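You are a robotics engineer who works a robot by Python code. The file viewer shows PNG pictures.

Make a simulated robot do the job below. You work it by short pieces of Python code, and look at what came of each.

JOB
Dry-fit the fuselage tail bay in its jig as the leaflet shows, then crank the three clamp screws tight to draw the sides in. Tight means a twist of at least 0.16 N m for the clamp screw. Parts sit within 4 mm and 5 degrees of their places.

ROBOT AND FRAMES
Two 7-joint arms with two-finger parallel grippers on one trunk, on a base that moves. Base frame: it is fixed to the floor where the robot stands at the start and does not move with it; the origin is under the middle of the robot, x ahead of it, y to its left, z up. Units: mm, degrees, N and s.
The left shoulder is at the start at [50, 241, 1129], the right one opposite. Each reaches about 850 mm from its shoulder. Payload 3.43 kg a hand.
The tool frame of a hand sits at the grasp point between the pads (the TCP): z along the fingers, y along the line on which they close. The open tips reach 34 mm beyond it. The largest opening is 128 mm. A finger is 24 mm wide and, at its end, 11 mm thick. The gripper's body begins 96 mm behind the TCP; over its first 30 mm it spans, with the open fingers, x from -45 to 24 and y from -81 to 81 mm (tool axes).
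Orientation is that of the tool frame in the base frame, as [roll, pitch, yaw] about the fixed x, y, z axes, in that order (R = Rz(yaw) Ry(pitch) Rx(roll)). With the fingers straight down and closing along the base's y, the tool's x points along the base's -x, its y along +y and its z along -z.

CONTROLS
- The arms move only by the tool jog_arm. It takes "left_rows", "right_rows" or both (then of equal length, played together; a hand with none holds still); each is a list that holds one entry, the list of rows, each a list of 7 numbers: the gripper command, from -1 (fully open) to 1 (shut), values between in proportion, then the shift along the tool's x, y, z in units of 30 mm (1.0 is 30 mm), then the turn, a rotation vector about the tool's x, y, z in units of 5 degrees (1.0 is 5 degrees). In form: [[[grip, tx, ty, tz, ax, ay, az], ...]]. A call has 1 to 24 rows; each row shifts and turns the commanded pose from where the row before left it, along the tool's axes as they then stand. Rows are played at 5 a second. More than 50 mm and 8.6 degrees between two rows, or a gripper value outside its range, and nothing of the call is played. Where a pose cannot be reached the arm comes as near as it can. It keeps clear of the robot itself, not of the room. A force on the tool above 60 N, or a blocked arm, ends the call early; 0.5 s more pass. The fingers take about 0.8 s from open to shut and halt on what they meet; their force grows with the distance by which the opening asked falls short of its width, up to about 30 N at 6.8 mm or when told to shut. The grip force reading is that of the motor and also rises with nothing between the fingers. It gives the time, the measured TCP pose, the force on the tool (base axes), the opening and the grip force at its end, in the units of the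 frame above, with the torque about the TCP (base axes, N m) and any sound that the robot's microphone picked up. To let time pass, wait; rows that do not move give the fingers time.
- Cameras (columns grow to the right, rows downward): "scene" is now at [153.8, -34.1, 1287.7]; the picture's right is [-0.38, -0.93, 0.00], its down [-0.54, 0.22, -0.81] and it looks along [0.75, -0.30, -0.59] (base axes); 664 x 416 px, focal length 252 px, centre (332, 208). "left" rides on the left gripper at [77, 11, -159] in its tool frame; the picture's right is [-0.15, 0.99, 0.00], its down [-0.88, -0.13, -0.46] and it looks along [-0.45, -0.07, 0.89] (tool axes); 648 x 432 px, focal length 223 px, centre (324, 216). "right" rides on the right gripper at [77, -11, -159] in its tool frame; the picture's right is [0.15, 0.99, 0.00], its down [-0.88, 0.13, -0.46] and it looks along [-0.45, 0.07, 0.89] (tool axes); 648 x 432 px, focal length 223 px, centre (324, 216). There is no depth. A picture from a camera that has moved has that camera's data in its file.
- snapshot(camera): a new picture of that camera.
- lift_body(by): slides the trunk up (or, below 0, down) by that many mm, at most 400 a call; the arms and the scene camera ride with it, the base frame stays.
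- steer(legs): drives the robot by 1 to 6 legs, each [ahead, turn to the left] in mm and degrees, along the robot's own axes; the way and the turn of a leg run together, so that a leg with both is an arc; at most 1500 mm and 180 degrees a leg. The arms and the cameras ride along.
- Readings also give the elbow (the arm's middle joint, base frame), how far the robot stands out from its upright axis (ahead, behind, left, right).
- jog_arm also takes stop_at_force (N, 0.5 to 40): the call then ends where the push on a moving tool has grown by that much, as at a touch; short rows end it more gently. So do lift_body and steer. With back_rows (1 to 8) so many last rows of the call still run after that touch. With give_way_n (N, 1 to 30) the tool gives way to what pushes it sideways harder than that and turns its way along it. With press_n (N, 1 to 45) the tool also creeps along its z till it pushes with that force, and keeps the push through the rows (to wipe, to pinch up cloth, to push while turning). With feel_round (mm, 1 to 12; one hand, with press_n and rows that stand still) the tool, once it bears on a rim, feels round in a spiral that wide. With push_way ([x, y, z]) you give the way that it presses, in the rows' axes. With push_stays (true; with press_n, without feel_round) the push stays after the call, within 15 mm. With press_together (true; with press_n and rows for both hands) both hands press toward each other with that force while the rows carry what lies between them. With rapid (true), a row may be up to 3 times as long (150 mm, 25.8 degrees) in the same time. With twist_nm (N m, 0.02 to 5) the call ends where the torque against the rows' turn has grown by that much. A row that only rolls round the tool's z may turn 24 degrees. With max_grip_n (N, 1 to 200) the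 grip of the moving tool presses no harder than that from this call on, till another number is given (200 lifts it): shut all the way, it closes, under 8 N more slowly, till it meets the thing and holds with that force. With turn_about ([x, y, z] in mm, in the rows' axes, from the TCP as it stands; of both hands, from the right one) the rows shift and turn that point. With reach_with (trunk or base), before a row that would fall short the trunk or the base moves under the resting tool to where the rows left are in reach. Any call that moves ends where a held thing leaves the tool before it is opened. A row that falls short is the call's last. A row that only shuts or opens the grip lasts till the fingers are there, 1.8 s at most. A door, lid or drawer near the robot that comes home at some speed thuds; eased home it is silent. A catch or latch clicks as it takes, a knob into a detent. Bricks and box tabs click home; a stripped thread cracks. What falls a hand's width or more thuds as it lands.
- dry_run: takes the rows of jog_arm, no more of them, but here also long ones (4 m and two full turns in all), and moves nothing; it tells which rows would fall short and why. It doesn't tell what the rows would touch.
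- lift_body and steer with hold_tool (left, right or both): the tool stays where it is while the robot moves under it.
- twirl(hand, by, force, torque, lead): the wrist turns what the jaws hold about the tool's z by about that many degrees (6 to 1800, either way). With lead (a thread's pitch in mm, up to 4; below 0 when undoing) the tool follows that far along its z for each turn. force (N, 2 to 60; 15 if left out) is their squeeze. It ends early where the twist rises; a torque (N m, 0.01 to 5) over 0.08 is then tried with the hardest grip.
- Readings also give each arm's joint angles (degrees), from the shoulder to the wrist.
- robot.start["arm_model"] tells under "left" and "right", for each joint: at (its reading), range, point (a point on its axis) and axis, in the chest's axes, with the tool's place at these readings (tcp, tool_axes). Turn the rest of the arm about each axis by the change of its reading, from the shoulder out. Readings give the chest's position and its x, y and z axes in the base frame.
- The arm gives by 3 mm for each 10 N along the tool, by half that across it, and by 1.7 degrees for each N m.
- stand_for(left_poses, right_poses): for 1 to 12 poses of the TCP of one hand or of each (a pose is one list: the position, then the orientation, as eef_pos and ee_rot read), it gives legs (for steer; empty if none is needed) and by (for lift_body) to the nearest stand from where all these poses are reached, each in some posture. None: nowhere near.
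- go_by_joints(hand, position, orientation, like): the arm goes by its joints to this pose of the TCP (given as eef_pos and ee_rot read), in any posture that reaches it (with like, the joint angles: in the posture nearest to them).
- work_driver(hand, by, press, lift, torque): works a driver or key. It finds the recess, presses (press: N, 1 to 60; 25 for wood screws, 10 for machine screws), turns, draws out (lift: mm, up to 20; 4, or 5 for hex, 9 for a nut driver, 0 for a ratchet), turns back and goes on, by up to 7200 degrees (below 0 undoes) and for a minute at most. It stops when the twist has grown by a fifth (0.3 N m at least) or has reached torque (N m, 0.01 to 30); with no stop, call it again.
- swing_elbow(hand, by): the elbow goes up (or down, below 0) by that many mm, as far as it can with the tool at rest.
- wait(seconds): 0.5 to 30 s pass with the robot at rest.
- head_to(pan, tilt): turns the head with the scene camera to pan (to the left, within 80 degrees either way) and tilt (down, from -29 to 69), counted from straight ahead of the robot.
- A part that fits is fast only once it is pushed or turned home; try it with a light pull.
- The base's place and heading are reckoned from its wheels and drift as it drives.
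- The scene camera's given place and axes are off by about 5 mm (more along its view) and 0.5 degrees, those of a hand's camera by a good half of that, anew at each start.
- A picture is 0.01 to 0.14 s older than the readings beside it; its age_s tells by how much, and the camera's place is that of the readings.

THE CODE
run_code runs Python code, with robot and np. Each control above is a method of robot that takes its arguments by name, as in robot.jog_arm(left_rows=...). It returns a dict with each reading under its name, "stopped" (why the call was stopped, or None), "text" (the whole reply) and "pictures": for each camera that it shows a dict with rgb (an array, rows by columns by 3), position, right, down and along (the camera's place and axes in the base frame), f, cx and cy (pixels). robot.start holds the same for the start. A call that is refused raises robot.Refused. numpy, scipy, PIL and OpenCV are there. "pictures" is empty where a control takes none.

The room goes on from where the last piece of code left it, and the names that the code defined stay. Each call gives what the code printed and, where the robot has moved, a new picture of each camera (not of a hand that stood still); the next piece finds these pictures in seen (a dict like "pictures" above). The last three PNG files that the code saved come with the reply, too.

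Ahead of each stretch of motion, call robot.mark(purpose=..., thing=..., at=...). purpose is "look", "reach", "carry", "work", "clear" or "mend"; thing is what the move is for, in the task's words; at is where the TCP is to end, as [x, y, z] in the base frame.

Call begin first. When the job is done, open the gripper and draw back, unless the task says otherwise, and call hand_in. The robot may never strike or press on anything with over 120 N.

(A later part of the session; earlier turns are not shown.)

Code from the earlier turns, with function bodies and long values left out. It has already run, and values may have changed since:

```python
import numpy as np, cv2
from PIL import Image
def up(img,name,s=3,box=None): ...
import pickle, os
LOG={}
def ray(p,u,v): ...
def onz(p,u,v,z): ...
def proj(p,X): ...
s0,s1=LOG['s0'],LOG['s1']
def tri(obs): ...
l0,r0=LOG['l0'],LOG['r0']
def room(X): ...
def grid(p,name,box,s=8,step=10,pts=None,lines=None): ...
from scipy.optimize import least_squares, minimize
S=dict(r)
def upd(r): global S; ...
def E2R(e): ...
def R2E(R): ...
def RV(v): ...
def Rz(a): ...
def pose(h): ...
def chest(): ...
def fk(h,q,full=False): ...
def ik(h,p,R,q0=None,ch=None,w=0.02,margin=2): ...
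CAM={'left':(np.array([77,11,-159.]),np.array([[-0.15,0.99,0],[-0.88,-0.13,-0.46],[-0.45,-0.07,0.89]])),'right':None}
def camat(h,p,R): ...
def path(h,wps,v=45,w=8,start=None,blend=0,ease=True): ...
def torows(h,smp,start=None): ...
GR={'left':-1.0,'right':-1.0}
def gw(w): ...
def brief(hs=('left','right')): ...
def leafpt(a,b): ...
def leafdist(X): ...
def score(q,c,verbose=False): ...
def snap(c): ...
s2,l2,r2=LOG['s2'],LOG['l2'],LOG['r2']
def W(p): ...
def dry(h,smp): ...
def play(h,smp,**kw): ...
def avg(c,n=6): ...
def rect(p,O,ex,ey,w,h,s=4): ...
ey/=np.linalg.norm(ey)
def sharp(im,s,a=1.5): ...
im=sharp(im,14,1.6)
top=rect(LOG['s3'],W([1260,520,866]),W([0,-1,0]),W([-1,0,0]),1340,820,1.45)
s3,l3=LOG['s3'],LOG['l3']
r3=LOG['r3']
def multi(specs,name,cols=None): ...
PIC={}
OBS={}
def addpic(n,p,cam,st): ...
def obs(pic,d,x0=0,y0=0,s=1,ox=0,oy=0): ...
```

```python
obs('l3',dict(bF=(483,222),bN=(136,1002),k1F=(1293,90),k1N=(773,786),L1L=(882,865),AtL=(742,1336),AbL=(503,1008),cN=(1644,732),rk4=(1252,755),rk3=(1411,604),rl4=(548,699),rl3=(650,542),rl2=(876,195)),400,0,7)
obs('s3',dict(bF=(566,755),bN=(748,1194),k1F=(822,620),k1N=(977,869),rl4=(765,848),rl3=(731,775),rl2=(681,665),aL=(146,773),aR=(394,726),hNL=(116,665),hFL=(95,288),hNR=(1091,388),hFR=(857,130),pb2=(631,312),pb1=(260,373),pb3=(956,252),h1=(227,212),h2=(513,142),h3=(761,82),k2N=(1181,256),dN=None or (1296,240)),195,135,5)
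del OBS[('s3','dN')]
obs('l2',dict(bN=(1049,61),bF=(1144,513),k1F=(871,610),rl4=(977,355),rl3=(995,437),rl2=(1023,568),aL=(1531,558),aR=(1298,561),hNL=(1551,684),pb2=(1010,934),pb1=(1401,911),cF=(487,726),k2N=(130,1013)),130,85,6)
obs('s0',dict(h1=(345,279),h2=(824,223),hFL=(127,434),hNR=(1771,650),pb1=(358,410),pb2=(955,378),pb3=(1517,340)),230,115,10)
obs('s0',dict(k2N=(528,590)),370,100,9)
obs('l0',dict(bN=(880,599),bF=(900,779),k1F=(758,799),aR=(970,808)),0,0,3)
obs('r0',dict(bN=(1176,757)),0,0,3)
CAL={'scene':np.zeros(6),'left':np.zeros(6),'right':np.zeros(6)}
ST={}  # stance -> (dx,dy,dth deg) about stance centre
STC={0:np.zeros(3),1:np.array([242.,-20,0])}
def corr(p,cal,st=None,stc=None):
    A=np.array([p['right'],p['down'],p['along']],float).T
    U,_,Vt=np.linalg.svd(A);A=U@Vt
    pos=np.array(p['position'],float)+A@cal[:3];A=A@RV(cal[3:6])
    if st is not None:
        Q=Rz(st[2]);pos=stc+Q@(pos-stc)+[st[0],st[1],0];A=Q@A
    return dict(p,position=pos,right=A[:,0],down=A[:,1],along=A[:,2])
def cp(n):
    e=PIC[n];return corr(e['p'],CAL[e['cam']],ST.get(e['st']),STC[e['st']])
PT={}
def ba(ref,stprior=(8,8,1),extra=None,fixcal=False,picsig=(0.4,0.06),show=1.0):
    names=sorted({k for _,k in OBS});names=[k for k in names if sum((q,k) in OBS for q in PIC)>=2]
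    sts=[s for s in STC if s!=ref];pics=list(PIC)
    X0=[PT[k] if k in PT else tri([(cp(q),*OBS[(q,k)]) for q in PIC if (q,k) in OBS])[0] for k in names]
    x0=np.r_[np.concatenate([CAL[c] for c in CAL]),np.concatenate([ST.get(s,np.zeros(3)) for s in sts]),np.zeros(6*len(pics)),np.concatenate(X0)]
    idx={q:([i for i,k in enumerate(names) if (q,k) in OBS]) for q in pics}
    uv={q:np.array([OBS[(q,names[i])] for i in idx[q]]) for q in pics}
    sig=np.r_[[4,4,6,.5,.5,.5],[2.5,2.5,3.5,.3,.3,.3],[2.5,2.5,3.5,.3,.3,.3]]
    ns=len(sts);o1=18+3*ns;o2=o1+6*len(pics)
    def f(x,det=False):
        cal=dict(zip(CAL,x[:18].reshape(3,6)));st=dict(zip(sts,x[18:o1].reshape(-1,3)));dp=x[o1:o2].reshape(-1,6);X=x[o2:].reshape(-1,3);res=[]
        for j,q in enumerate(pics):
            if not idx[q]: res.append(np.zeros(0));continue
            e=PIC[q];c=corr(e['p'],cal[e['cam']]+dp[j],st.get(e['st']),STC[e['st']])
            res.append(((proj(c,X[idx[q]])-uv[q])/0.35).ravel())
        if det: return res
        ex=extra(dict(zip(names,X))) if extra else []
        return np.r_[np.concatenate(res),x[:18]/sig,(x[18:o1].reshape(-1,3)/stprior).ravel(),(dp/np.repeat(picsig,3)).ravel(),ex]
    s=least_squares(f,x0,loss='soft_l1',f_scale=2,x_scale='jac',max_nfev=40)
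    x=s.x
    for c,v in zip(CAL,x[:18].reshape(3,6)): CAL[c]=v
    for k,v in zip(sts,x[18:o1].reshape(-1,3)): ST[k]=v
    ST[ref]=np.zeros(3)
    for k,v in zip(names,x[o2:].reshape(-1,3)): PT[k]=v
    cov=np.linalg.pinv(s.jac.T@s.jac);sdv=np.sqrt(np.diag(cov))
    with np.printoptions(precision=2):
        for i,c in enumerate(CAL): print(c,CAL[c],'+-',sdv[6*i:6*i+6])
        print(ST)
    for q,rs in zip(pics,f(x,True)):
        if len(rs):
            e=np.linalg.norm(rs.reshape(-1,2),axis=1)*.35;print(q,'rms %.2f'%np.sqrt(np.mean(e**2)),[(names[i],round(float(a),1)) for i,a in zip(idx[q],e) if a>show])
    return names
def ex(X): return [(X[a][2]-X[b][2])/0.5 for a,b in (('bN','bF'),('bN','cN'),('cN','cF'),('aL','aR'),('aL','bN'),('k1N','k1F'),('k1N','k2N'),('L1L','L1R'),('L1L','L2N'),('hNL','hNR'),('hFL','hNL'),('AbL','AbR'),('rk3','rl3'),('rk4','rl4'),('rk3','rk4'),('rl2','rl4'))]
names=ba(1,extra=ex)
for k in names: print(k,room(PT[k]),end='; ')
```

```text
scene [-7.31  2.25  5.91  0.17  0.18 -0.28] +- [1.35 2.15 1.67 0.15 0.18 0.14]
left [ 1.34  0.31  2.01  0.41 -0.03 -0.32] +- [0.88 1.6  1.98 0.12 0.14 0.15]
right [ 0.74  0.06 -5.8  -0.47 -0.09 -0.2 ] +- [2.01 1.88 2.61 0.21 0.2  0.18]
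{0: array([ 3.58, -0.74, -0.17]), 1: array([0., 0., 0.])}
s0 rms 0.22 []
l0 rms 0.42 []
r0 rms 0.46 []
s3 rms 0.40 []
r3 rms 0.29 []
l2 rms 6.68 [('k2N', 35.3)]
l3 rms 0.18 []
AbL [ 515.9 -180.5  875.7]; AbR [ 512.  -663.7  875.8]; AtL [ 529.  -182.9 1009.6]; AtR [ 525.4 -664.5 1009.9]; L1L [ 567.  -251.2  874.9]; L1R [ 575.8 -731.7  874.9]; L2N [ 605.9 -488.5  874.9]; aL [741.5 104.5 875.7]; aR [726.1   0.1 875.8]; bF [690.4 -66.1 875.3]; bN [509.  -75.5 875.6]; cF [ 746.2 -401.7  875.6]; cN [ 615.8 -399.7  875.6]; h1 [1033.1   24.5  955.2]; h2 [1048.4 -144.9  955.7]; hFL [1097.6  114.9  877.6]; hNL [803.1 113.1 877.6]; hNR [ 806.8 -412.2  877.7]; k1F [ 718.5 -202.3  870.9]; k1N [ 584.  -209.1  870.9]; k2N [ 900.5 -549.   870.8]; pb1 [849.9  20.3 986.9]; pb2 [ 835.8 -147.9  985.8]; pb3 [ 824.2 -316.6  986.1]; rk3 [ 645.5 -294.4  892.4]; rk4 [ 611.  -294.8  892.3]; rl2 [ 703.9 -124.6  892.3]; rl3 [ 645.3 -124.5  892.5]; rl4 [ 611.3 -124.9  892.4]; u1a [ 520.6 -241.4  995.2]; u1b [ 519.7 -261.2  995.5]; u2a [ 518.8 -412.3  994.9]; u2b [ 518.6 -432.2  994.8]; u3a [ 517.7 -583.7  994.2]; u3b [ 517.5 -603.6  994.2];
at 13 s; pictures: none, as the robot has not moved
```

```python
del OBS[('l2','k2N')]
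def down(yaw,tilt=0):
    """fingers down, tool x at this yaw (base); tilt>0 swings the fingers toward tool +x"""
    return Rz(yaw)@RV([0,-tilt,0])@E2R([180,0,0])
def play2(L,Rr_,**kw):
    n=max(len(L),len(Rr_));L=L+[L[-1]]*(n-len(L));Rr_=Rr_+[Rr_[-1]]*(n-len(Rr_))
    for i in range(0,n,24):
        a=torows('left',L[i:i+24],None if i==0 else L[i-1][:2]);b=torows('right',Rr_[i:i+24],None if i==0 else Rr_[i-1][:2])
        r=upd(robot.jog_arm(left_rows=[a],right_rows=[b],**kw));GR['left']=a[-1][0];GR['right']=b[-1][0]
        if r['stopped']: break
    return r
def sim(h,smp,step=3,q=None,ch=None,pr=True):
    q=q if q is not None else S[h+'_joint angles'];out=[]
    for i,(p,R,g) in enumerate(smp):
        q,e,pts=ik(h,p,R,q,ch=ch);out.append((q,e,pts))
        if pr and (i%step==0 or i==len(smp)-1 or e>1): print(i,q,round(e,1),'elb',room(pts[3]),'wr',room(pts[5]))
    return out
d=PT['AtL']-PT['AtR'];yawA=np.degrees(np.arctan2(d[1],d[0]));eA=d/np.linalg.norm(d)
mid=(PT['AtL']+PT['AtR'])/2;sl=((PT['u2a']+PT['u2b'])/2-mid)@eA
gA=mid+eA*(sl-32);gA[2]=1004;print(yawA,sl,gA)
RA=down(yawA)
smp=path('right',[(gA+[0,0,130],down(yawA+15),gw(44)),(gA+[0,0,66],RA,gw(40))],blend=1.5)
print(len(smp));sim('right',smp,5)
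robot.mark(purpose="reach",thing="front side",at=list(map(float,gA)))
play('right',smp);brief(['right'])
LOG['r4']=avg('right');LOG['s4']=avg('scene')
addpic('r4',LOG['r4'],'right',1);addpic('s4',LOG['s4'],'scene',1)
p,R=pose('right')
grid(cp('r4'),'a.png',(200,0,450,290),5,pts=[PT[k] for k in('u2a','u2b','u1a','u1b')],lines=[(mid+eA*60,mid-eA*100)]+[(p+R@[-12,s*20,34],p+R@[12,s*20,34]) for s in(-1,1)])
```

```text
80.76727861180359 1.438280456477935 [ 451.3 -529.5 1004. ]
13
0 [  18.3  117.2   23.4  114.1  -44.9  113.  -140.7] 0.0 elb [ 255.2 -496.5 1368.3] wr [ 486.5 -355.5 1498.8]
5 [  29.9  109.6    1.1  116.6  -58.7  109.2 -111.5] 0.0 elb [ 249.4 -516.2 1321.7] wr [ 507.9 -407.8 1430.6]
10 [ 35.8 112.9 -24.3 116.9 -67.4  93.4 -85.3] 0.0 elb [ 232.8 -512.8 1323.7] wr [ 526.2 -452.5 1349. ]
12 [ 34.9 113.6 -31.9 119.5 -70.7  85.1 -74.8] 0.0 elb [ 232.6 -512.3 1324.9] wr [ 527.  -454.3 1306. ]
t 15.8 stopped: None base [240.8, -23.0, -9.6] chest z 1220.4
  right [454.6, -529.1, 1068.1] [-180.0, 0.1, 80.7] F [-0.6, -0.2, 0.1] T [0.02, 0.0, 0.01] w 39.6 0.1 
     q [23.0, 122.1, -27.7, 119.2, -64.5, 75.4, -78.5] elb [162.7, -520.7, 1373.3]
  | right joints allow a turn about the tool's z of: [270.0, -100.0]
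at 16 s; pictures: scene, right, a.png
```

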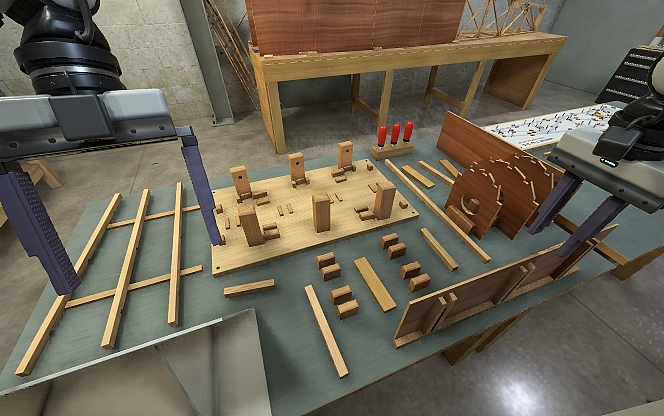

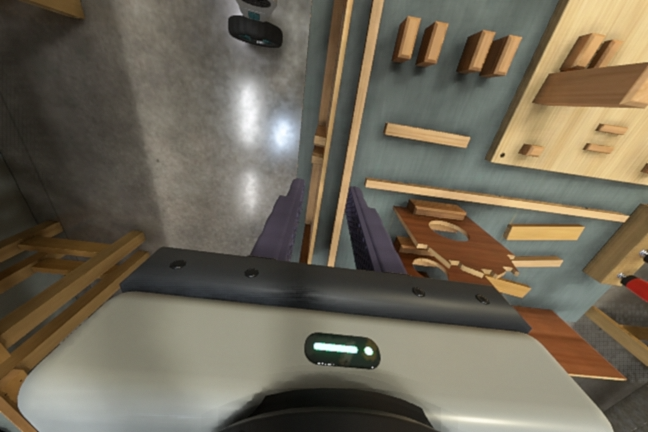

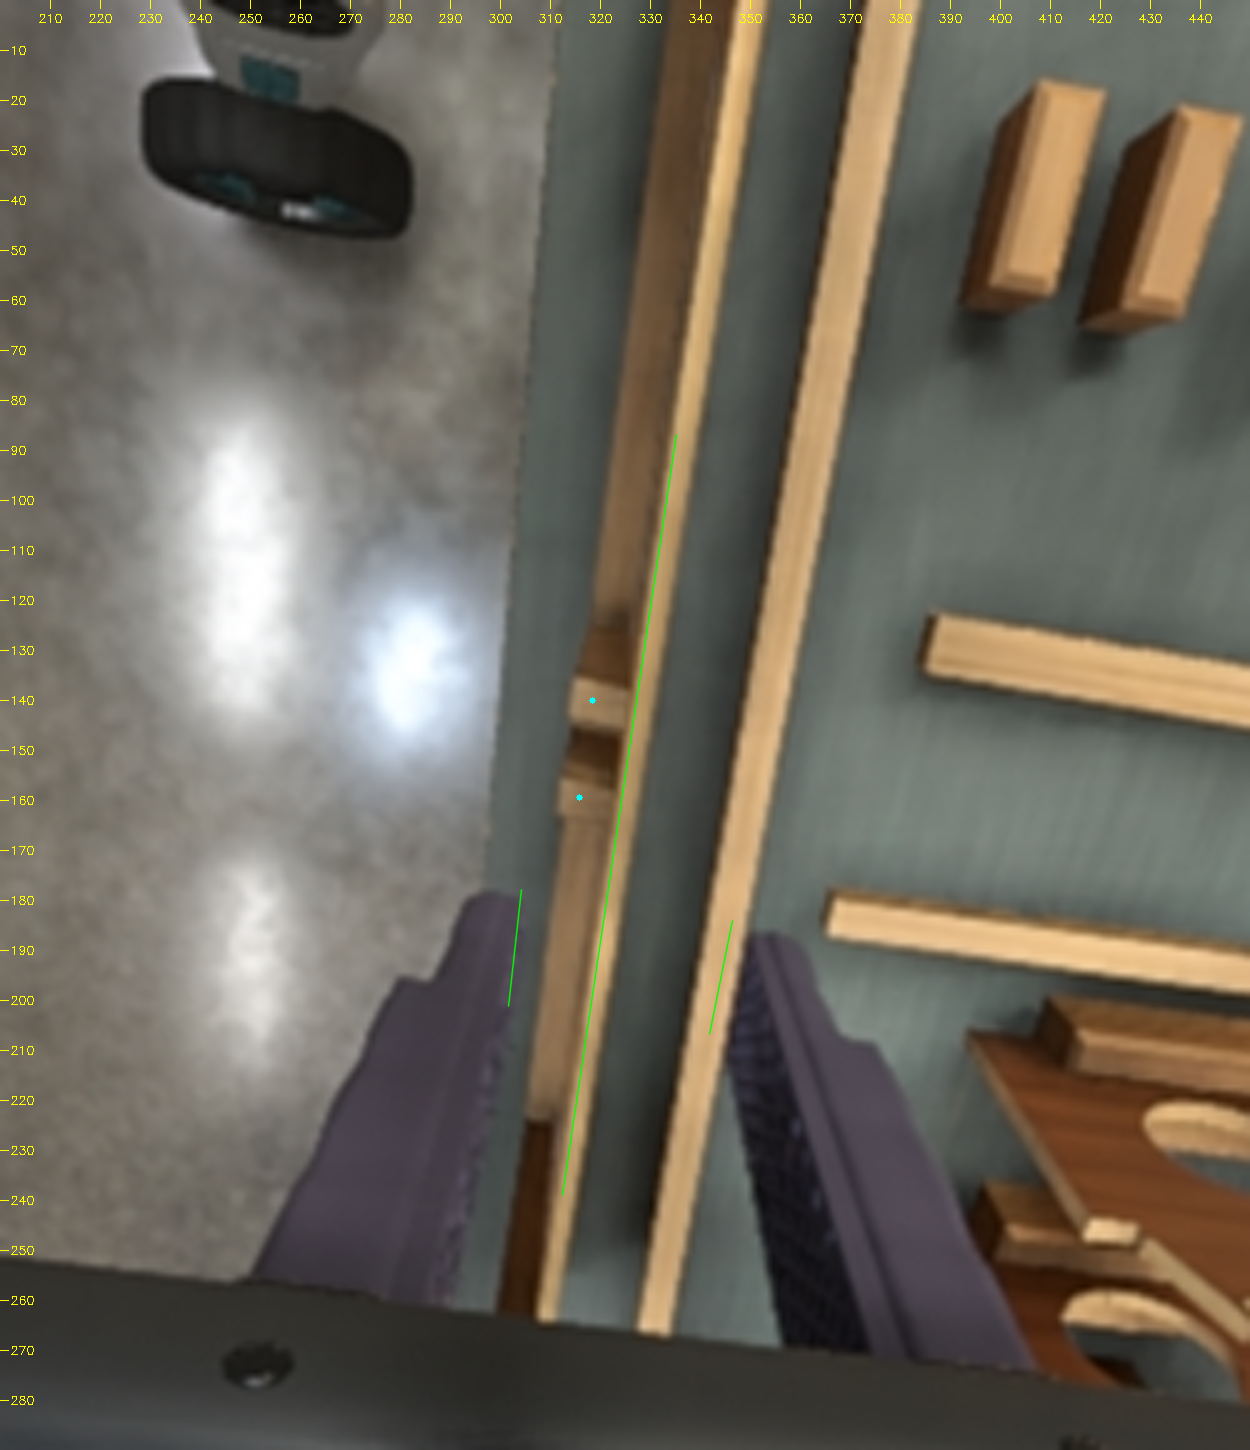

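```python
print(S['chest position'],S['chest axes'])
r4=LOG['r4'];s4=LOG['s4']
multi([(r3,(235,163,270,205),12),(r3,(382,184,417,226),12),(r4,(283,170,318,212),12),(r4,(338,177,373,219),12),(l3,(232,188,267,230),12),(l3,(385,166,420,208),12),(s4,(520,200,590,262),8)],'a.png',4)
multi([(r4,(360,10,648,300),5)],'b.png')
```

```text
[241.2, -18.8, 1220.4] [[0.9861, -0.1662, -0.0002], [0.1662, 0.9861, 0.0], [0.0001, 0.0, 1.0]]
at 16 s; pictures: a.png, b.png
```

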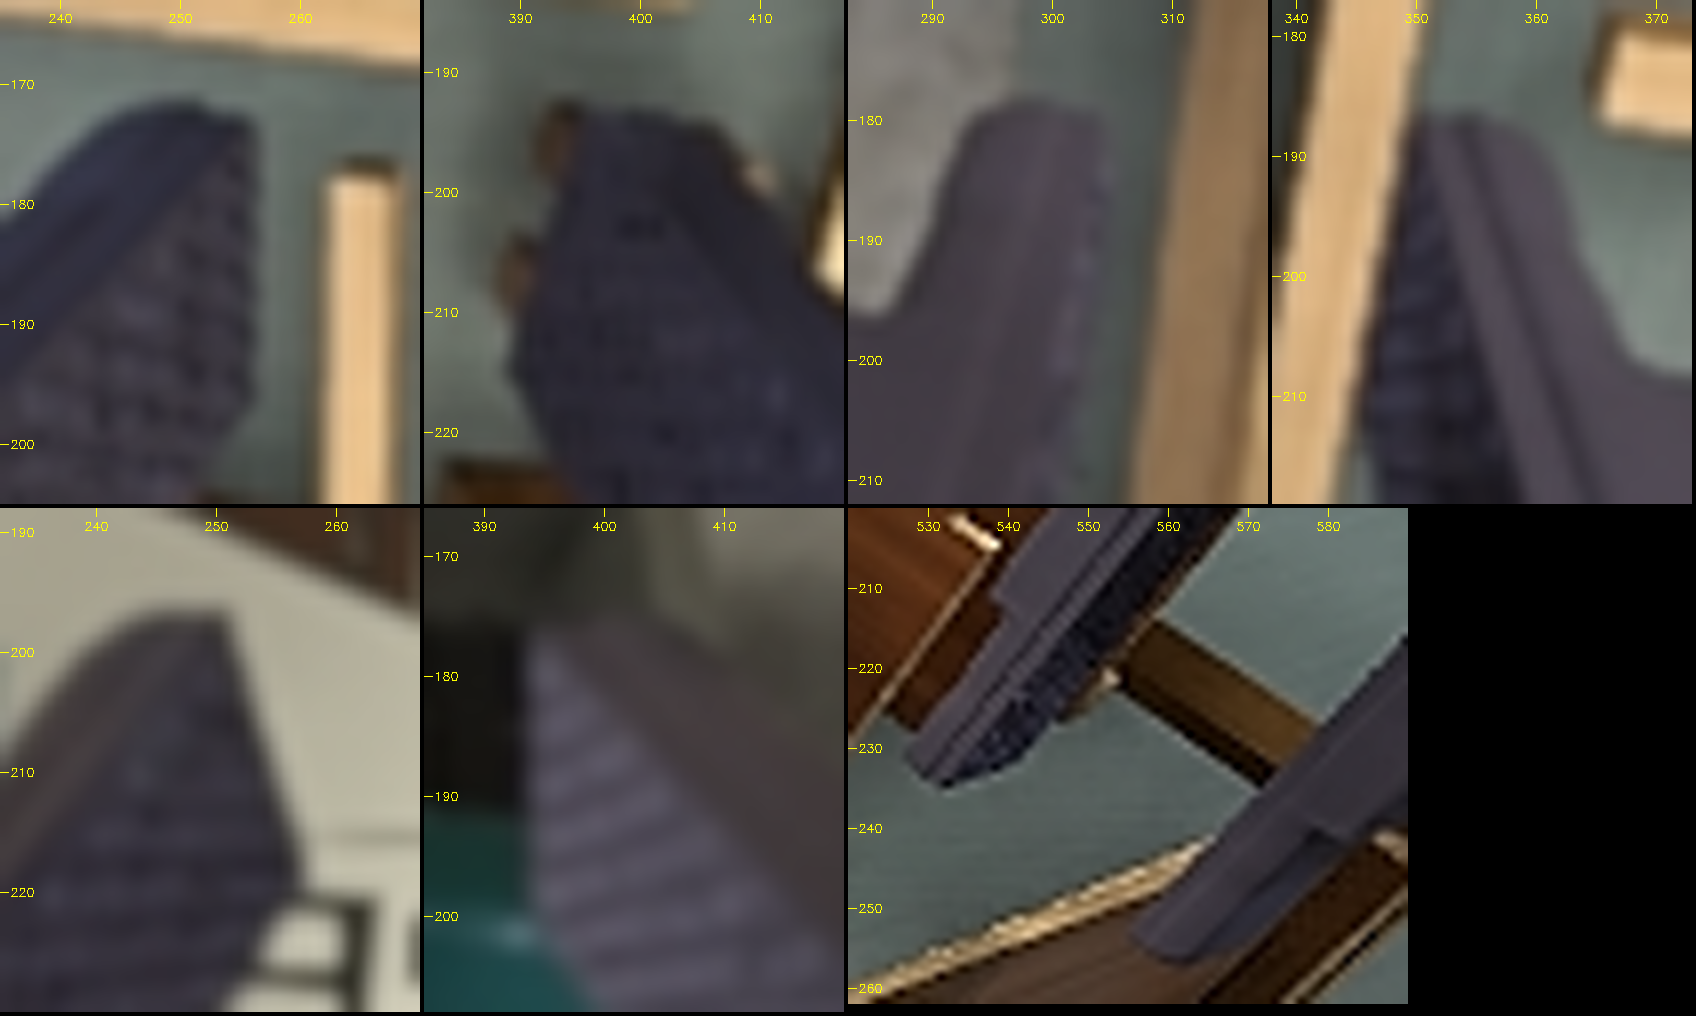

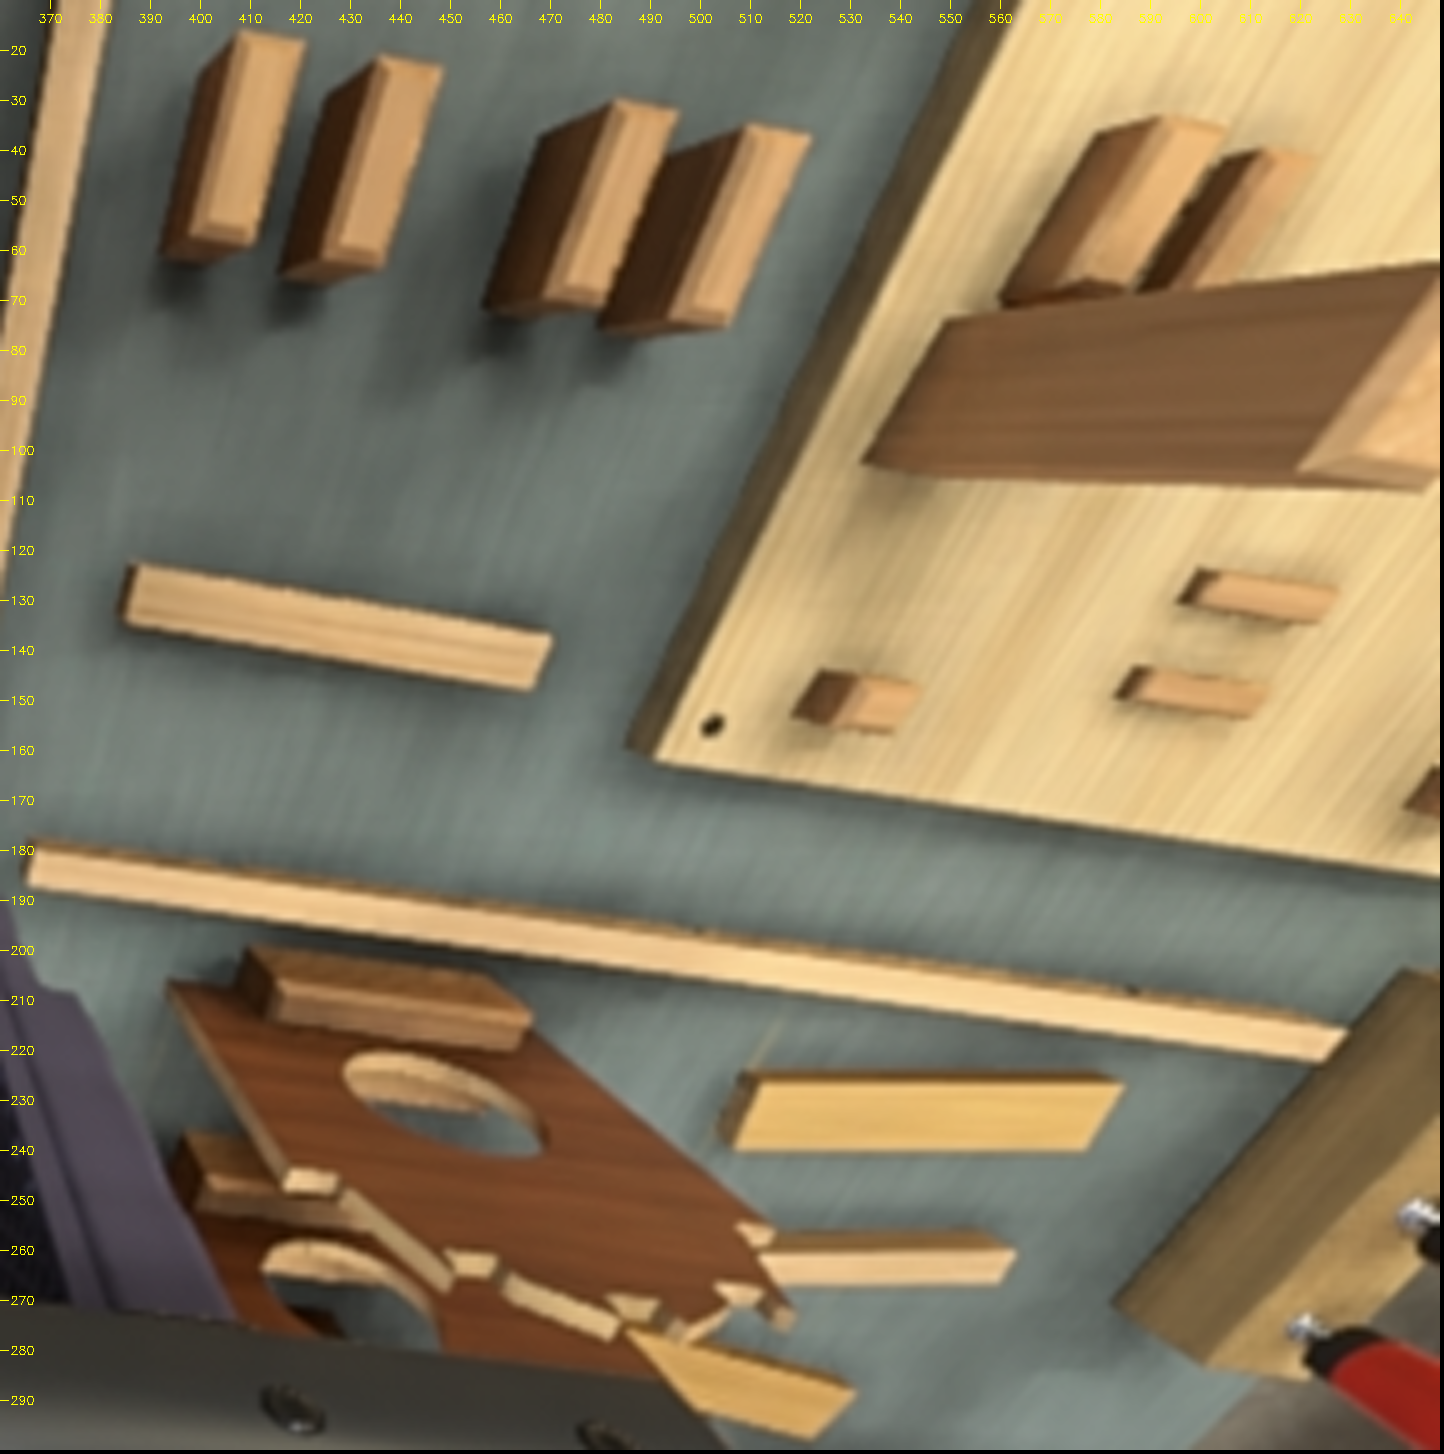

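```python
obs('r4',dict(cN=(131,594),cF=(543,663),hNR=(713,725),L2N=(32,868),L2F=(1336,1046),k2N=(747,1117),k2F=(1105,1117),rk4=(249,143),rk3=(384,165),dF=(1008,1267)),360,10,5)
obs('r4',dict(u2a=(599,704),u2b=(588,798)),200,0,5)
obs('s3',dict(L2F=(958,123),k2F=(1047,155),dF=(1127,131)),195,135,5)
obs('s0',dict(L2F=(194,417),k2F=(339,464),dF=(472,438)),370,100,9)
TOBS=[]
def toolpose_of(pic,h):
    o,A=CAM[h];Ab=np.array([pic['right'],pic['down'],pic['along']]);R=Ab.T@A;U,_,Vt=np.linalg.svd(R);R=U@Vt
    return pic['position']-R@o,R
def tobs(pic,pR,w,d):
    for (sx,sy),uv in d.items(): TOBS.append((pic,pR[0],pR[1],w,sx,sy,np.array(uv)))
tobs('r3',toolpose_of(r3,'right'),127.9,{(1,-1):(256.3,172.6),(-1,-1):(256.0,196.5),(1,1):(395.5,193.0),(-1,1):(388.8,215)})
tobs('r4',pose('right'),39.6,{(1,-1):(304.3,179.5),(1,1):(349.5,186.3)})
tobs('l3',toolpose_of(l3,'left'),127.9,{(1,-1):(250.8,196.6),(-1,-1):(257.2,218.5),(1,1):(393.7,175.8),(-1,1):(393.7,198)})
tobs('s4',pose('right'),39.6,{(1,1):(532,235),(-1,1):(541,231.5)})
TIP=np.array([11.5,1.,33.5])
def ba(ref,stprior=(8,8,1),extra=None,picsig=(0.5,0.06),show=1.0,quiet=False):
    global TIP
    from scipy.sparse import lil_matrix
    names=sorted({k for _,k in OBS});names=[k for k in names if sum((q,k) in OBS for q in PIC)>=2]
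    sts=[s for s in STC if s!=ref];pics=list(PIC)
    X0=[PT[k] if k in PT else tri([(cp(q),*OBS[(q,k)]) for q in PIC if (q,k) in OBS])[0] for k in names]
    x0=np.r_[np.concatenate([CAL[c] for c in CAL]),np.concatenate([ST.get(s,np.zeros(3)) for s in sts]),np.zeros(6*len(pics)),TIP,np.concatenate(X0)]
    idx={q:([i for i,k in enumerate(names) if (q,k) in OBS]) for q in pics}
    uv={q:np.array([OBS[(q,names[i])] for i in idx[q]]) for q in pics}
    sig=np.r_[[4,4,6,.5,.5,.5],[2.5,2.5,3.5,.3,.3,.3],[2.5,2.5,3.5,.3,.3,.3]]
    ns=len(sts);o1=18+3*ns;o2=o1+6*len(pics);o3=o2+3
    sp=np.array([STP.get(s,stprior) for s in sts],float)
    def f(x,det=False):
        cal=dict(zip(CAL,x[:18].reshape(3,6)));st=dict(zip(sts,x[18:o1].reshape(-1,3)));dp=x[o1:o2].reshape(-1,6);tip=x[o2:o3];X=x[o3:].reshape(-1,3);res=[]
        for j,q in enumerate(pics):
            if not idx[q]: res.append(np.zeros(0));continue
            e=PIC[q];c=corr(e['p'],cal[e['cam']]+dp[j],st.get(e['st']),STC[e['st']])
            res.append(((proj(c,X[idx[q]])-uv[q])/0.35).ravel())
        cc={};tr=[]
        for q,p,R,w,sx,sy,o in TOBS:
            if q not in cc: cc[q]=corr(PIC[q]['p'],cal[PIC[q]['cam']])
            tr.append((proj(cc[q],p+R@np.array([sx*tip[0],sy*(w/2+tip[1]),tip[2]]))-o)/(0.7 if PIC[q]['cam']=='scene' else 0.45))
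        if det: return res,np.array(tr)
        ex=extra(dict(zip(names,X))) if extra else []
        return np.r_[np.concatenate(res),np.concatenate(tr),(tip-[11.5,1,33.5])/[1,1.5,.7],x[:18]/sig,(x[18:o1].reshape(-1,3)/sp).ravel(),(dp/np.repeat(picsig,3)).ravel(),ex]
    s=least_squares(f,x0,loss='soft_l1',f_scale=2,x_scale='jac',max_nfev=25)
    x=s.x;TIP=x[o2:o3]
    for c,v in zip(CAL,x[:18].reshape(3,6)): CAL[c]=v
    for k,v in zip(sts,x[18:o1].reshape(-1,3)): ST[k]=v
    ST[ref]=np.zeros(3)
    for k,v in zip(names,x[o3:].reshape(-1,3)): PT[k]=v
    cov=np.linalg.pinv(s.jac.T@s.jac);sdv=np.sqrt(np.diag(cov))
    res,tr=f(x,True)
    with np.printoptions(precision=2):
        for i,c in enumerate(CAL): print(c,CAL[c],'+-',sdv[6*i:6*i+6])
        print(ST,'tip',TIP,'tipres',np.linalg.norm(tr,axis=1)*.45)
    for q,rs in zip(pics,res):
        if len(rs):
            e=np.linalg.norm(rs.reshape(-1,2),axis=1)*.35;print(q,'%.2f'%np.sqrt(np.mean(e**2)),[(names[i],round(float(a),1)) for i,a in zip(idx[q],e) if a>show],end='; ')
    print()
    return names
STP={}
PT.pop('k2N');names=ba(1,extra=ex)
for k in ('AtL','AtR','u2a','u2b','L1L','L1R','L2N','L2F','cN','hNL','hNR','k1N','dF'): print(k,room(PT[k]),end='; ')
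```

```text
scene [-6.34  2.84  6.38  0.1   0.09 -0.28] +- [0.99 1.23 0.93 0.12 0.1  0.09]
left [ 0.21 -1.83  1.84  0.28  0.04 -0.28] +- [0.37 0.58 0.96 0.1  0.07 0.09]
right [-0.58  0.18 -3.72 -0.36 -0.01 -0.3 ] +- [0.48 0.58 1.06 0.12 0.11 0.1 ]
{0: array([ 3.09, -0.86, -0.14]), 1: array([0., 0., 0.])} tip [11.19  1.32 33.32] tipres [1.4  0.41 1.15 0.22 0.99 1.16 0.87 1.2  0.37 1.45 0.2  0.18]
s0 0.22 []; l0 0.45 []; r0 0.49 []; s3 0.38 []; r3 0.31 []; l2 0.33 []; l3 0.21 []; r4 0.20 []; 
AtL [ 528.9 -183.6 1007.7]; AtR [ 525.7 -664.9 1008.4]; u2a [ 519.  -413.3  993. ]; u2b [ 518.9 -432.9  993. ]; L1L [ 567.1 -251.9  872.6]; L1R [ 576.4 -732.7  872.7]; L2N [ 606.2 -489.6  872.6]; L2F [1091.5 -488.   872.1]; cN [ 616.  -400.9  873.3]; hNL [803.6 113.7 875.6]; hNR [ 806.5 -412.1  875.6]; k1N [ 584.  -209.8  868.2]; dF [1035.5 -598.1  874.1];
at 16 s; pictures: none, as the robot has not moved
```

```python
d=PT['AtL']-PT['AtR'];yawA=np.degrees(np.arctan2(d[1],d[0]));eA=d/np.linalg.norm(d)
mid=(PT['AtL']+PT['AtR'])/2;sl=((PT['u2a']+PT['u2b'])/2-mid)@eA
gA=mid+eA*(sl-32);gA[2]=1002;RA=down(yawA);print(gA,yawA,sl)
smp=path('right',[(gA+[0,0,40],RA,gw(36)),(gA,RA,gw(26))],v=25)
play('right',smp);brief(['right'])
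r=upd(robot.wait(seconds=0.5));brief(['right'])
```

```text
[ 451.3 -530.4 1002. ] 80.81060909363302 1.1005633490082916
t 17.0 stopped: None base [240.7, -23.0, -9.6] chest z 1220.5
  right [450.9, -531.1, 1001.2] [-179.9, 0.0, 80.7] F [-0.9, 0.4, -0.6] T [0.05, -0.03, 0.0] w 26.1 0.0 
     q [20.2, 117.9, -35.4, 121.5, -72.9, 66.5, -75.8] elb [170.9, -535.2, 1352.9]
  | right joints allow a turn about the tool's z of: [270.0, -100.0]
t 17.5 stopped: None base [240.8, -23.0, -9.6] chest z 1220.4
  right [450.9, -531.4, 1001.5] [-179.9, 0.1, 80.7] F [-0.3, 0.5, -0.1] T [0.01, 0.0, 0.01] w 26.1 0.1 
     q [20.2, 118.0, -35.4, 121.5, -72.8, 66.6, -75.8] elb [170.9, -535.2, 1352.9]
at 18 s; pictures: scene, right
```

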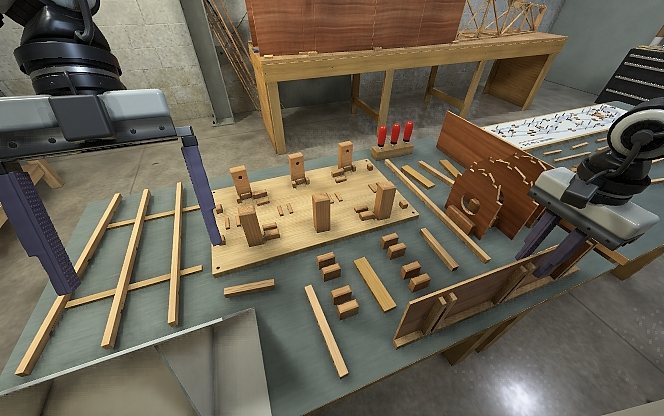

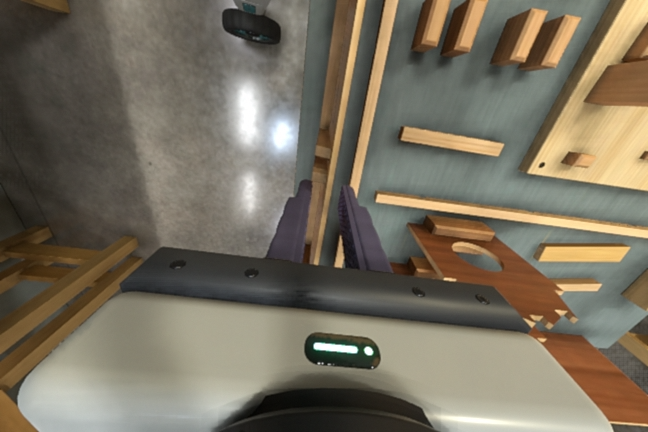

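```python
def grip(h,g,n=1,**kw):
    r=upd(robot.jog_arm(**{h+'_rows':[[[g,0,0,0,0,0,0]]*n]},**kw));GR[h]=g;return r
grip('right',1.0);brief(['right'])
LOG['r5']=avg('right',4)
p,R=pose('right');gripA=(p.copy(),R.copy())
robot.mark(purpose="carry",thing="front side",at=list(map(float,W([722,-385,1315]))))
play('right',path('right',[(p+[0,0,45],R,1)],v=22));brief(['right'])
LOG['r6']=avg('right',4)
multi([(LOG['r5'],(260,0,400,270),4),(LOG['r6'],(260,0,400,270),4)],'a.png')
pc=W([722,-385,1315])
sR=path('right',[(W([600,-450,1200]),RA,1),(pc,RA,1)],blend=2,v=40)
print(len(sR));dry('right',sR);sim('right',sR,4)
d=PT['L1R']-PT['L1L'];eL=d/np.linalg.norm(d);yawL=np.degrees(np.arctan2(d[1],d[0]))
RL=down(yawL,20);tipL=PT['L1L']+eL*90;tipL[2]=859.5+2.5+12*np.sin(np.radians(20));gL=tipL-34*RL[:,2];print(room(gL),yawL)
sL=path('left',[(W([620,-20,1150]),down(-55,0),gw(80)),(W([580,-220,1040]),down(yawL+8,17),gw(40)),(gL-RL[:,2]*45,RL,gw(32))],blend=2,v=36,w=6.5)
print(len(sL));dry('left',sL);o=sim('left',sL+[(gL,RL,0)],3)
```

```text
t 18.3 stopped: None base [240.7, -23.0, -9.6] chest z 1220.4
  right [450.7, -531.4, 1001.6] [-179.9, 0.1, 80.6] F [-0.4, 0.9, 0.0] T [0.02, 0.05, -0.06] w 3.7 30.5 
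     q [20.2, 118.0, -35.4, 121.5, -72.8, 66.6, -75.7] elb [170.9, -535.2, 1352.9]
  | right joints allow a turn about the tool's z of: [270.0, -100.0]
t 19.6 stopped: None base [240.8, -23.0, -9.6] chest z 1220.4
  right [451.0, -530.1, 1051.6] [-180.0, 0.3, 80.7] F [0.4, -0.2, -2.5] T [-0.09, 0.01, 0.03] w 3.8 30.0 
     q [23.7, 121.6, -31.2, 120.5, -66.7, 72.9, -78.2] elb [159.9, -523.0, 1368.5]
  | right joints allow a turn about the tool's z of: [270.0, -100.0]
10
every row is in reach
0 [ 21.6 121.2 -25.7 117.9 -64.7  76.3 -78.2] 0.0 elb [ 244.8 -492.9 1369.3] wr [ 536.1 -453.2 1306.5]
4 [ -1.5 131.4   5.1  94.1 -48.5  89.6 -84. ] 0.0 elb [ 310.3 -455.3 1426.1] wr [ 610.4 -440.7 1437.1]
8 [-29.1 145.   34.1  56.9 -45.9 106.8 -86.1] 0.0 elb [ 426.8 -394.3 1439.8] wr [ 710.3 -391.3 1540. ]
9 [-35.2 145.   46.1  50.4 -53.2 112.2 -84.8] 0.0 elb [ 448.4 -391.9 1426.4] wr [ 722. -385. 1551.]
[ 568.6 -330.2  898.1] -97.69735587849453
22
left hand would fall short: row 19, 20, 21, 22 (row 19: the arm would meet the robot's body; short by 34.0 mm and 2.0 degrees; no clear posture reaches the last pose from here; it does with the tool turned by [-30.0, 4.0, 0.0] degrees about the base axes; with reach_with the robot looks for a place from which the rows are in reach)
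0 [ 130.2   13.2 -128.8   75.7  -24.9   99.2   53.1] 0.0 elb [ 536.4  310.9 1408.1] wr [ 757.6  112.3 1362.9]
3 [ 132.     9.8 -123.    80.1  -30.2   93.3   44.5] 0.0 elb [ 531.2  291.4 1418.8] wr [ 717.8   59.7 1375.3]
6 [ 133.7    6.9 -117.5   84.5  -35.8   86.8   36.4] 0.0 elb [ 525.3  275.1 1427.6] wr [ 674.3   17.7 1383.4]
9 [ 134.5    3.9 -112.6   88.8  -42.1   79.2   29. ] 0.0 elb [ 521.2  258.1 1432.8] wr [ 630.2  -17.6 1382.2]
12 [ 130.7   -2.8 -109.    89.5  -48.3   68.7   22.6] 0.0 elb [ 532.1  221.1 1416.9] wr [ 598.5  -64.1 1348.6]
15 [ 123.5  -13.6 -108.    84.1  -55.3   58.    14.6] 0.0 elb [ 544.1  163.9 1379.1] wr [ 576.9 -122.4 1293.3]
18 [ 90.9 -21.  -90.2  73.3 -92.7  70.8  11.7] 4.5 elb [ 574.8  125.  1224.9] wr [ 568.4 -175.6 1223.9]
19 [ 84.5 -21.  -90.   73.1 -98.8  67.1   9.5] 17.5 elb [ 573.5  125.1 1193.1] wr [ 568.1 -175.6 1193.2]
20 [  78.   -21.   -90.    72.3 -104.7   63.2    6.6] 30.6 elb [ 568.7  125.1 1161.6] wr [ 567.3 -175.5 1160.9]
21 [  75.   -21.   -90.    71.8 -107.3   61.4    5.1] 36.7 elb [ 565.3  125.2 1147.5] wr [ 566.6 -175.5 1146.1]
22 [  66.2  -21.   -90.    69.3 -115.5   58.3    2.7] 47.1 elb [ 550.9  125.4 1106.7] wr [ 563.7 -174.9 1099.3]
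at 20 s; pictures: scene, right, a.png
```

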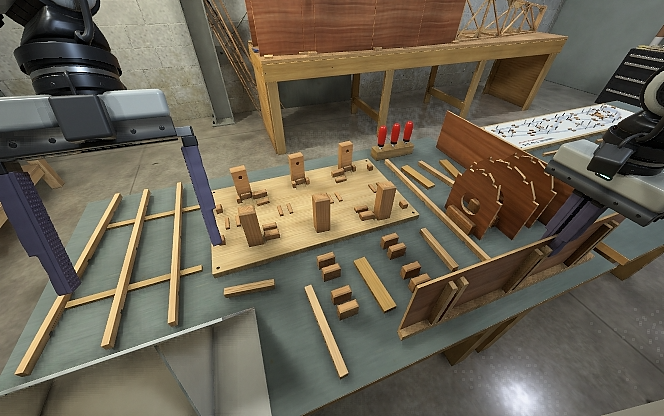

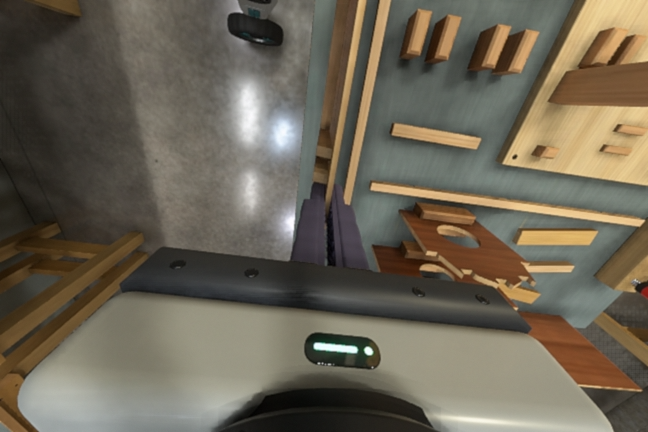

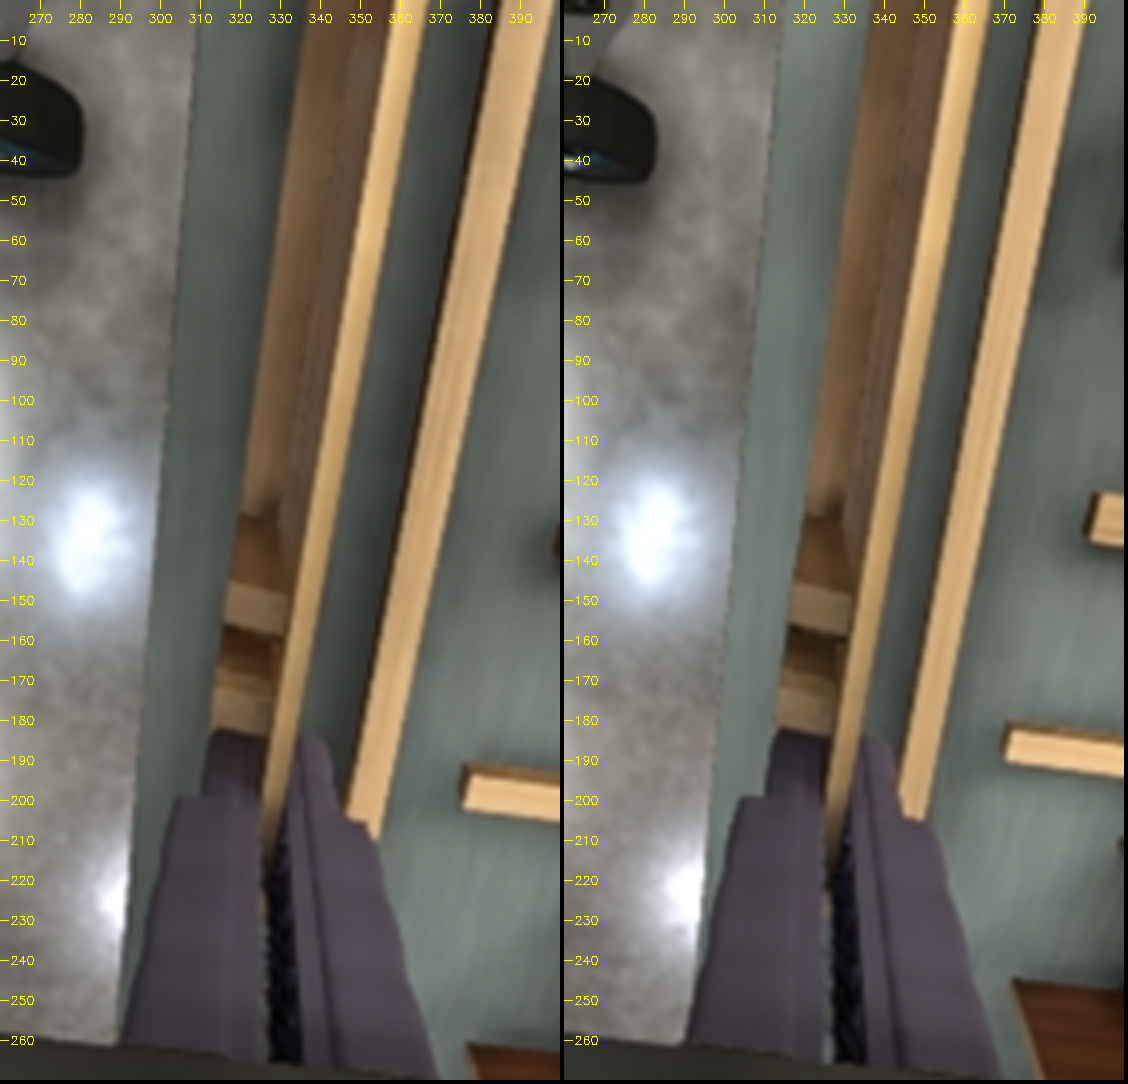

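```python
c,C=chest();Q=Rz(-45);ch=(c,Q@C)
pl,Rl=pose('left');pr,Rq=pose('right')
pl2,Rl2=c+Q@(pl-c),Q@Rl
tipL=(PT['L1L']+PT['L1R'])/2-eL*20;tipL[2]=859.5+2.5+12*np.sin(np.radians(20));gL=tipL-34*RL[:,2];print(room(gL),room(pl2),R2E(Rl2))
sL=path('left',[(gL-RL[:,2]*110,down(yawL+8,14),gw(40)),(gL-RL[:,2]*45,RL,gw(32)),(gL,RL,0)],blend=1.5,v=40,w=7,start=(pl2,Rl2))
o=sim('left',sL,2,ch=ch)
for q,e,pts in o[::2]:
    arm=np.array([room(x) for x in np.r_[np.linspace(pts[1],pts[3],8),np.linspace(pts[3],pts[5],8)]]);print(round(leafdist(arm).min()),end=' ')
```

```text
[ 571.1 -460.7  898.1] [ 600.5 -196.7 1155.4] [-173.9   29.2  -40.1]
0 [ 129.1   12.4 -129.1   74.3  -25.7   98.    52.6] 0.0 elb [ 656.9   10.1 1403.5] wr [ 675.5 -286.2 1356. ]
2 [ 126.2    7.2 -127.    72.6  -32.3   89.3   45.3] 0.0 elb [ 644.7  -17.6 1393.4] wr [ 641.5 -313.  1337.3]
4 [ 123.2    2.7 -125.9   71.4  -39.    79.7   38.7] 0.0 elb [ 633.2  -41.3 1380.8] wr [ 611.1 -333.4 1312.9]
6 [ 119.9   -1.4 -125.7   70.3  -45.9   69.3   32.8] 0.0 elb [ 622.9  -62.5 1364.7] wr [ 585.7 -349.2 1282.1]
8 [ 115.8   -5.1 -126.9   69.1  -53.4   57.7   27.5] 0.0 elb [ 614.6  -81.8 1343.2] wr [ 567.  -360.8 1241.8]
10 [ 108.1   -6.8 -129.3   67.1  -60.8   44.7   21.1] 0.0 elb [ 617.2  -97.1 1303.2] wr [ 567.5 -364.7 1175.5]
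12 [  99.1  -10.4 -131.    57.9  -62.6   41.7   16.9] 0.0 elb [ 607.5 -114.2 1255.3] wr [ 569.6 -380.  1119.8]
128 128 128 128 128 123 111
at 20 s; pictures: none, as the robot has not moved
```

```python
robot.mark(purpose="reach",thing="longeron",at=list(map(float,gL)))
upd(robot.steer(legs=[[0,-45]]));brief()
def rel(p):
    c,C=chest();return np.array([c[0],c[1],0])+C@np.asarray(p,float)
def hd():
    C=chest()[1];return np.degrees(np.arctan2(C[1,0],C[0,0]))
sR=path('right',[(rel([340,-430,1315]),down(hd()+90),1)],v=32)
sL=path('left',[(gL-RL[:,2]*130,down(yawL+8,14),gw(44)),(gL-RL[:,2]*55,RL,gw(34))],blend=1.5,v=36,w=6.5)
print(len(sR),len(sL));dry('right',sR);dry('left',sL)
```

```text
t 22.1 stopped: None base [238.7, -18.5, -54.3] chest z 1220.4
  left [566.7, -285.0, 1154.6] [-173.5, 29.3, -39.8] F [-0.5, 0.2, -0.4] T [0.02, -0.01, 0.0] w 127.9 0.0 
     q [129.7, 13.8, -129.9, 74.8, -24.1, 100.3, 54.6] elb [653.8, -79.9, 1405.2]
  right [30.5, -529.9, 1052.2] [-180.0, 0.0, 36.1] F [0.0, 0.5, -2.0] T [-0.03, 0.07, 0.02] w 3.8 29.7 
     q [23.9, 121.5, -31.3, 120.5, -66.5, 72.9, -78.3] elb [-169.3, -321.4, 1367.2]
10 14
every row is in reach
every row is in reach
at 22 s; pictures: scene, right, left
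```

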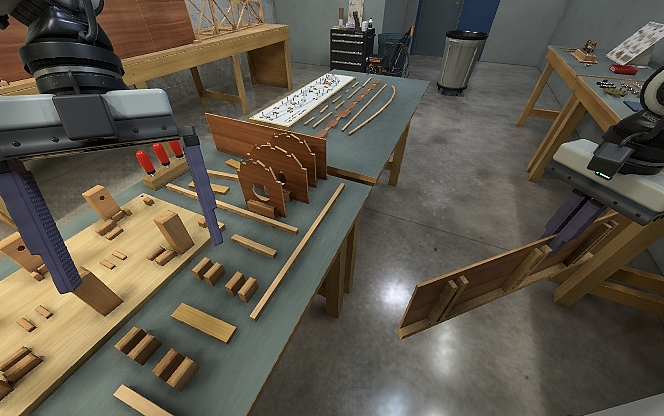

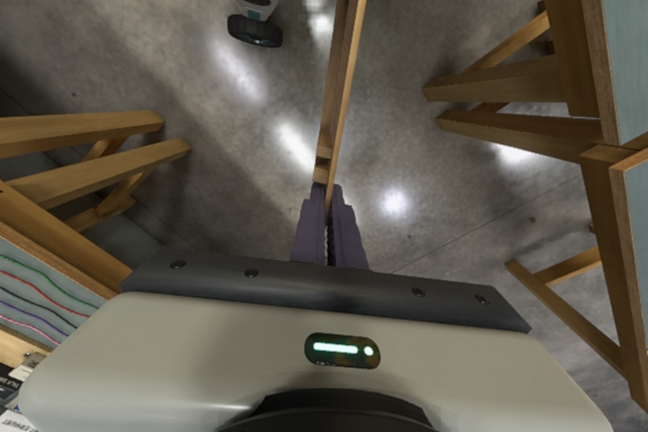

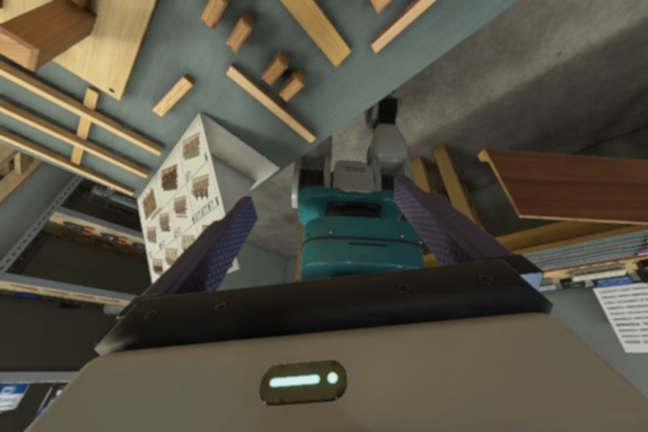

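```python
LOG['s7']=avg('scene');LOG['r7']=snap('right');LOG['l7']=avg('left',4)
STC[2]=np.array([240.,-20,0]);STP[2]=(2,2,0.5)
addpic('s7',LOG['s7'],'scene',2)
print(room(onz(LOG['r7'],160,118,0)),room(onz(LOG['r7'],187,145,0)),room(onz(LOG['r7'],20,195,860)),room(onz(LOG['r7'],120,280,860)),room(onz(LOG['s7'],557,303,0)),room(onz(LOG['s7'],548,48,860)))
play2(sL,sR);brief()
LOG['l8']=avg('left');LOG['s8']=avg('scene')
addpic('l8',LOG['l8'],'left',2)
p,R=pose('left');poseL8=(p,R)
grid(cp('l8'),'a.png',(120,0,560,300),4,pts=[PT[k] for k in('L1R','L2N','cN','cF','hNR','k2N')],lines=[(PT['L1L']+eL*170,PT['L1R'])])
```

```text
[-539.2  -27.2    0. ] [-538.1 -189.8    0. ] [-335. -263.  860.] [-375.7 -467.6  860. ] [ -548.6 -1289.9     0. ] [ -417.7 -3738.8   860. ]
t 25.7 stopped: None base [238.7, -18.5, -54.3] chest z 1221.4
  left [497.0, -523.5, 950.1] [-179.8, -20.2, -98.0] F [-0.1, -0.7, 0.1] T [0.04, 0.01, 0.02] w 39.2 0.0 
     q [107.4, -5.8, -128.4, 68.5, -63.7, 43.1, 20.8] elb [600.8, -187.0, 1299.4]
  right [90.5, -546.4, 1313.7] [179.9, 0.0, 36.1] F [0.2, 0.5, -2.5] T [-0.08, 0.04, -0.01] w 3.8 30.3 
     q [4.0, 138.7, 11.1, 85.0, -40.9, 105.1, -85.1] elb [-88.0, -322.1, 1456.6]
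  | left joints allow a turn about the tool's z of: [190.0, -160.0]
  | right joints allow a turn about the tool's z of: [260.0, -90.0]
at 26 s; pictures: scene, right, left, a.png
```

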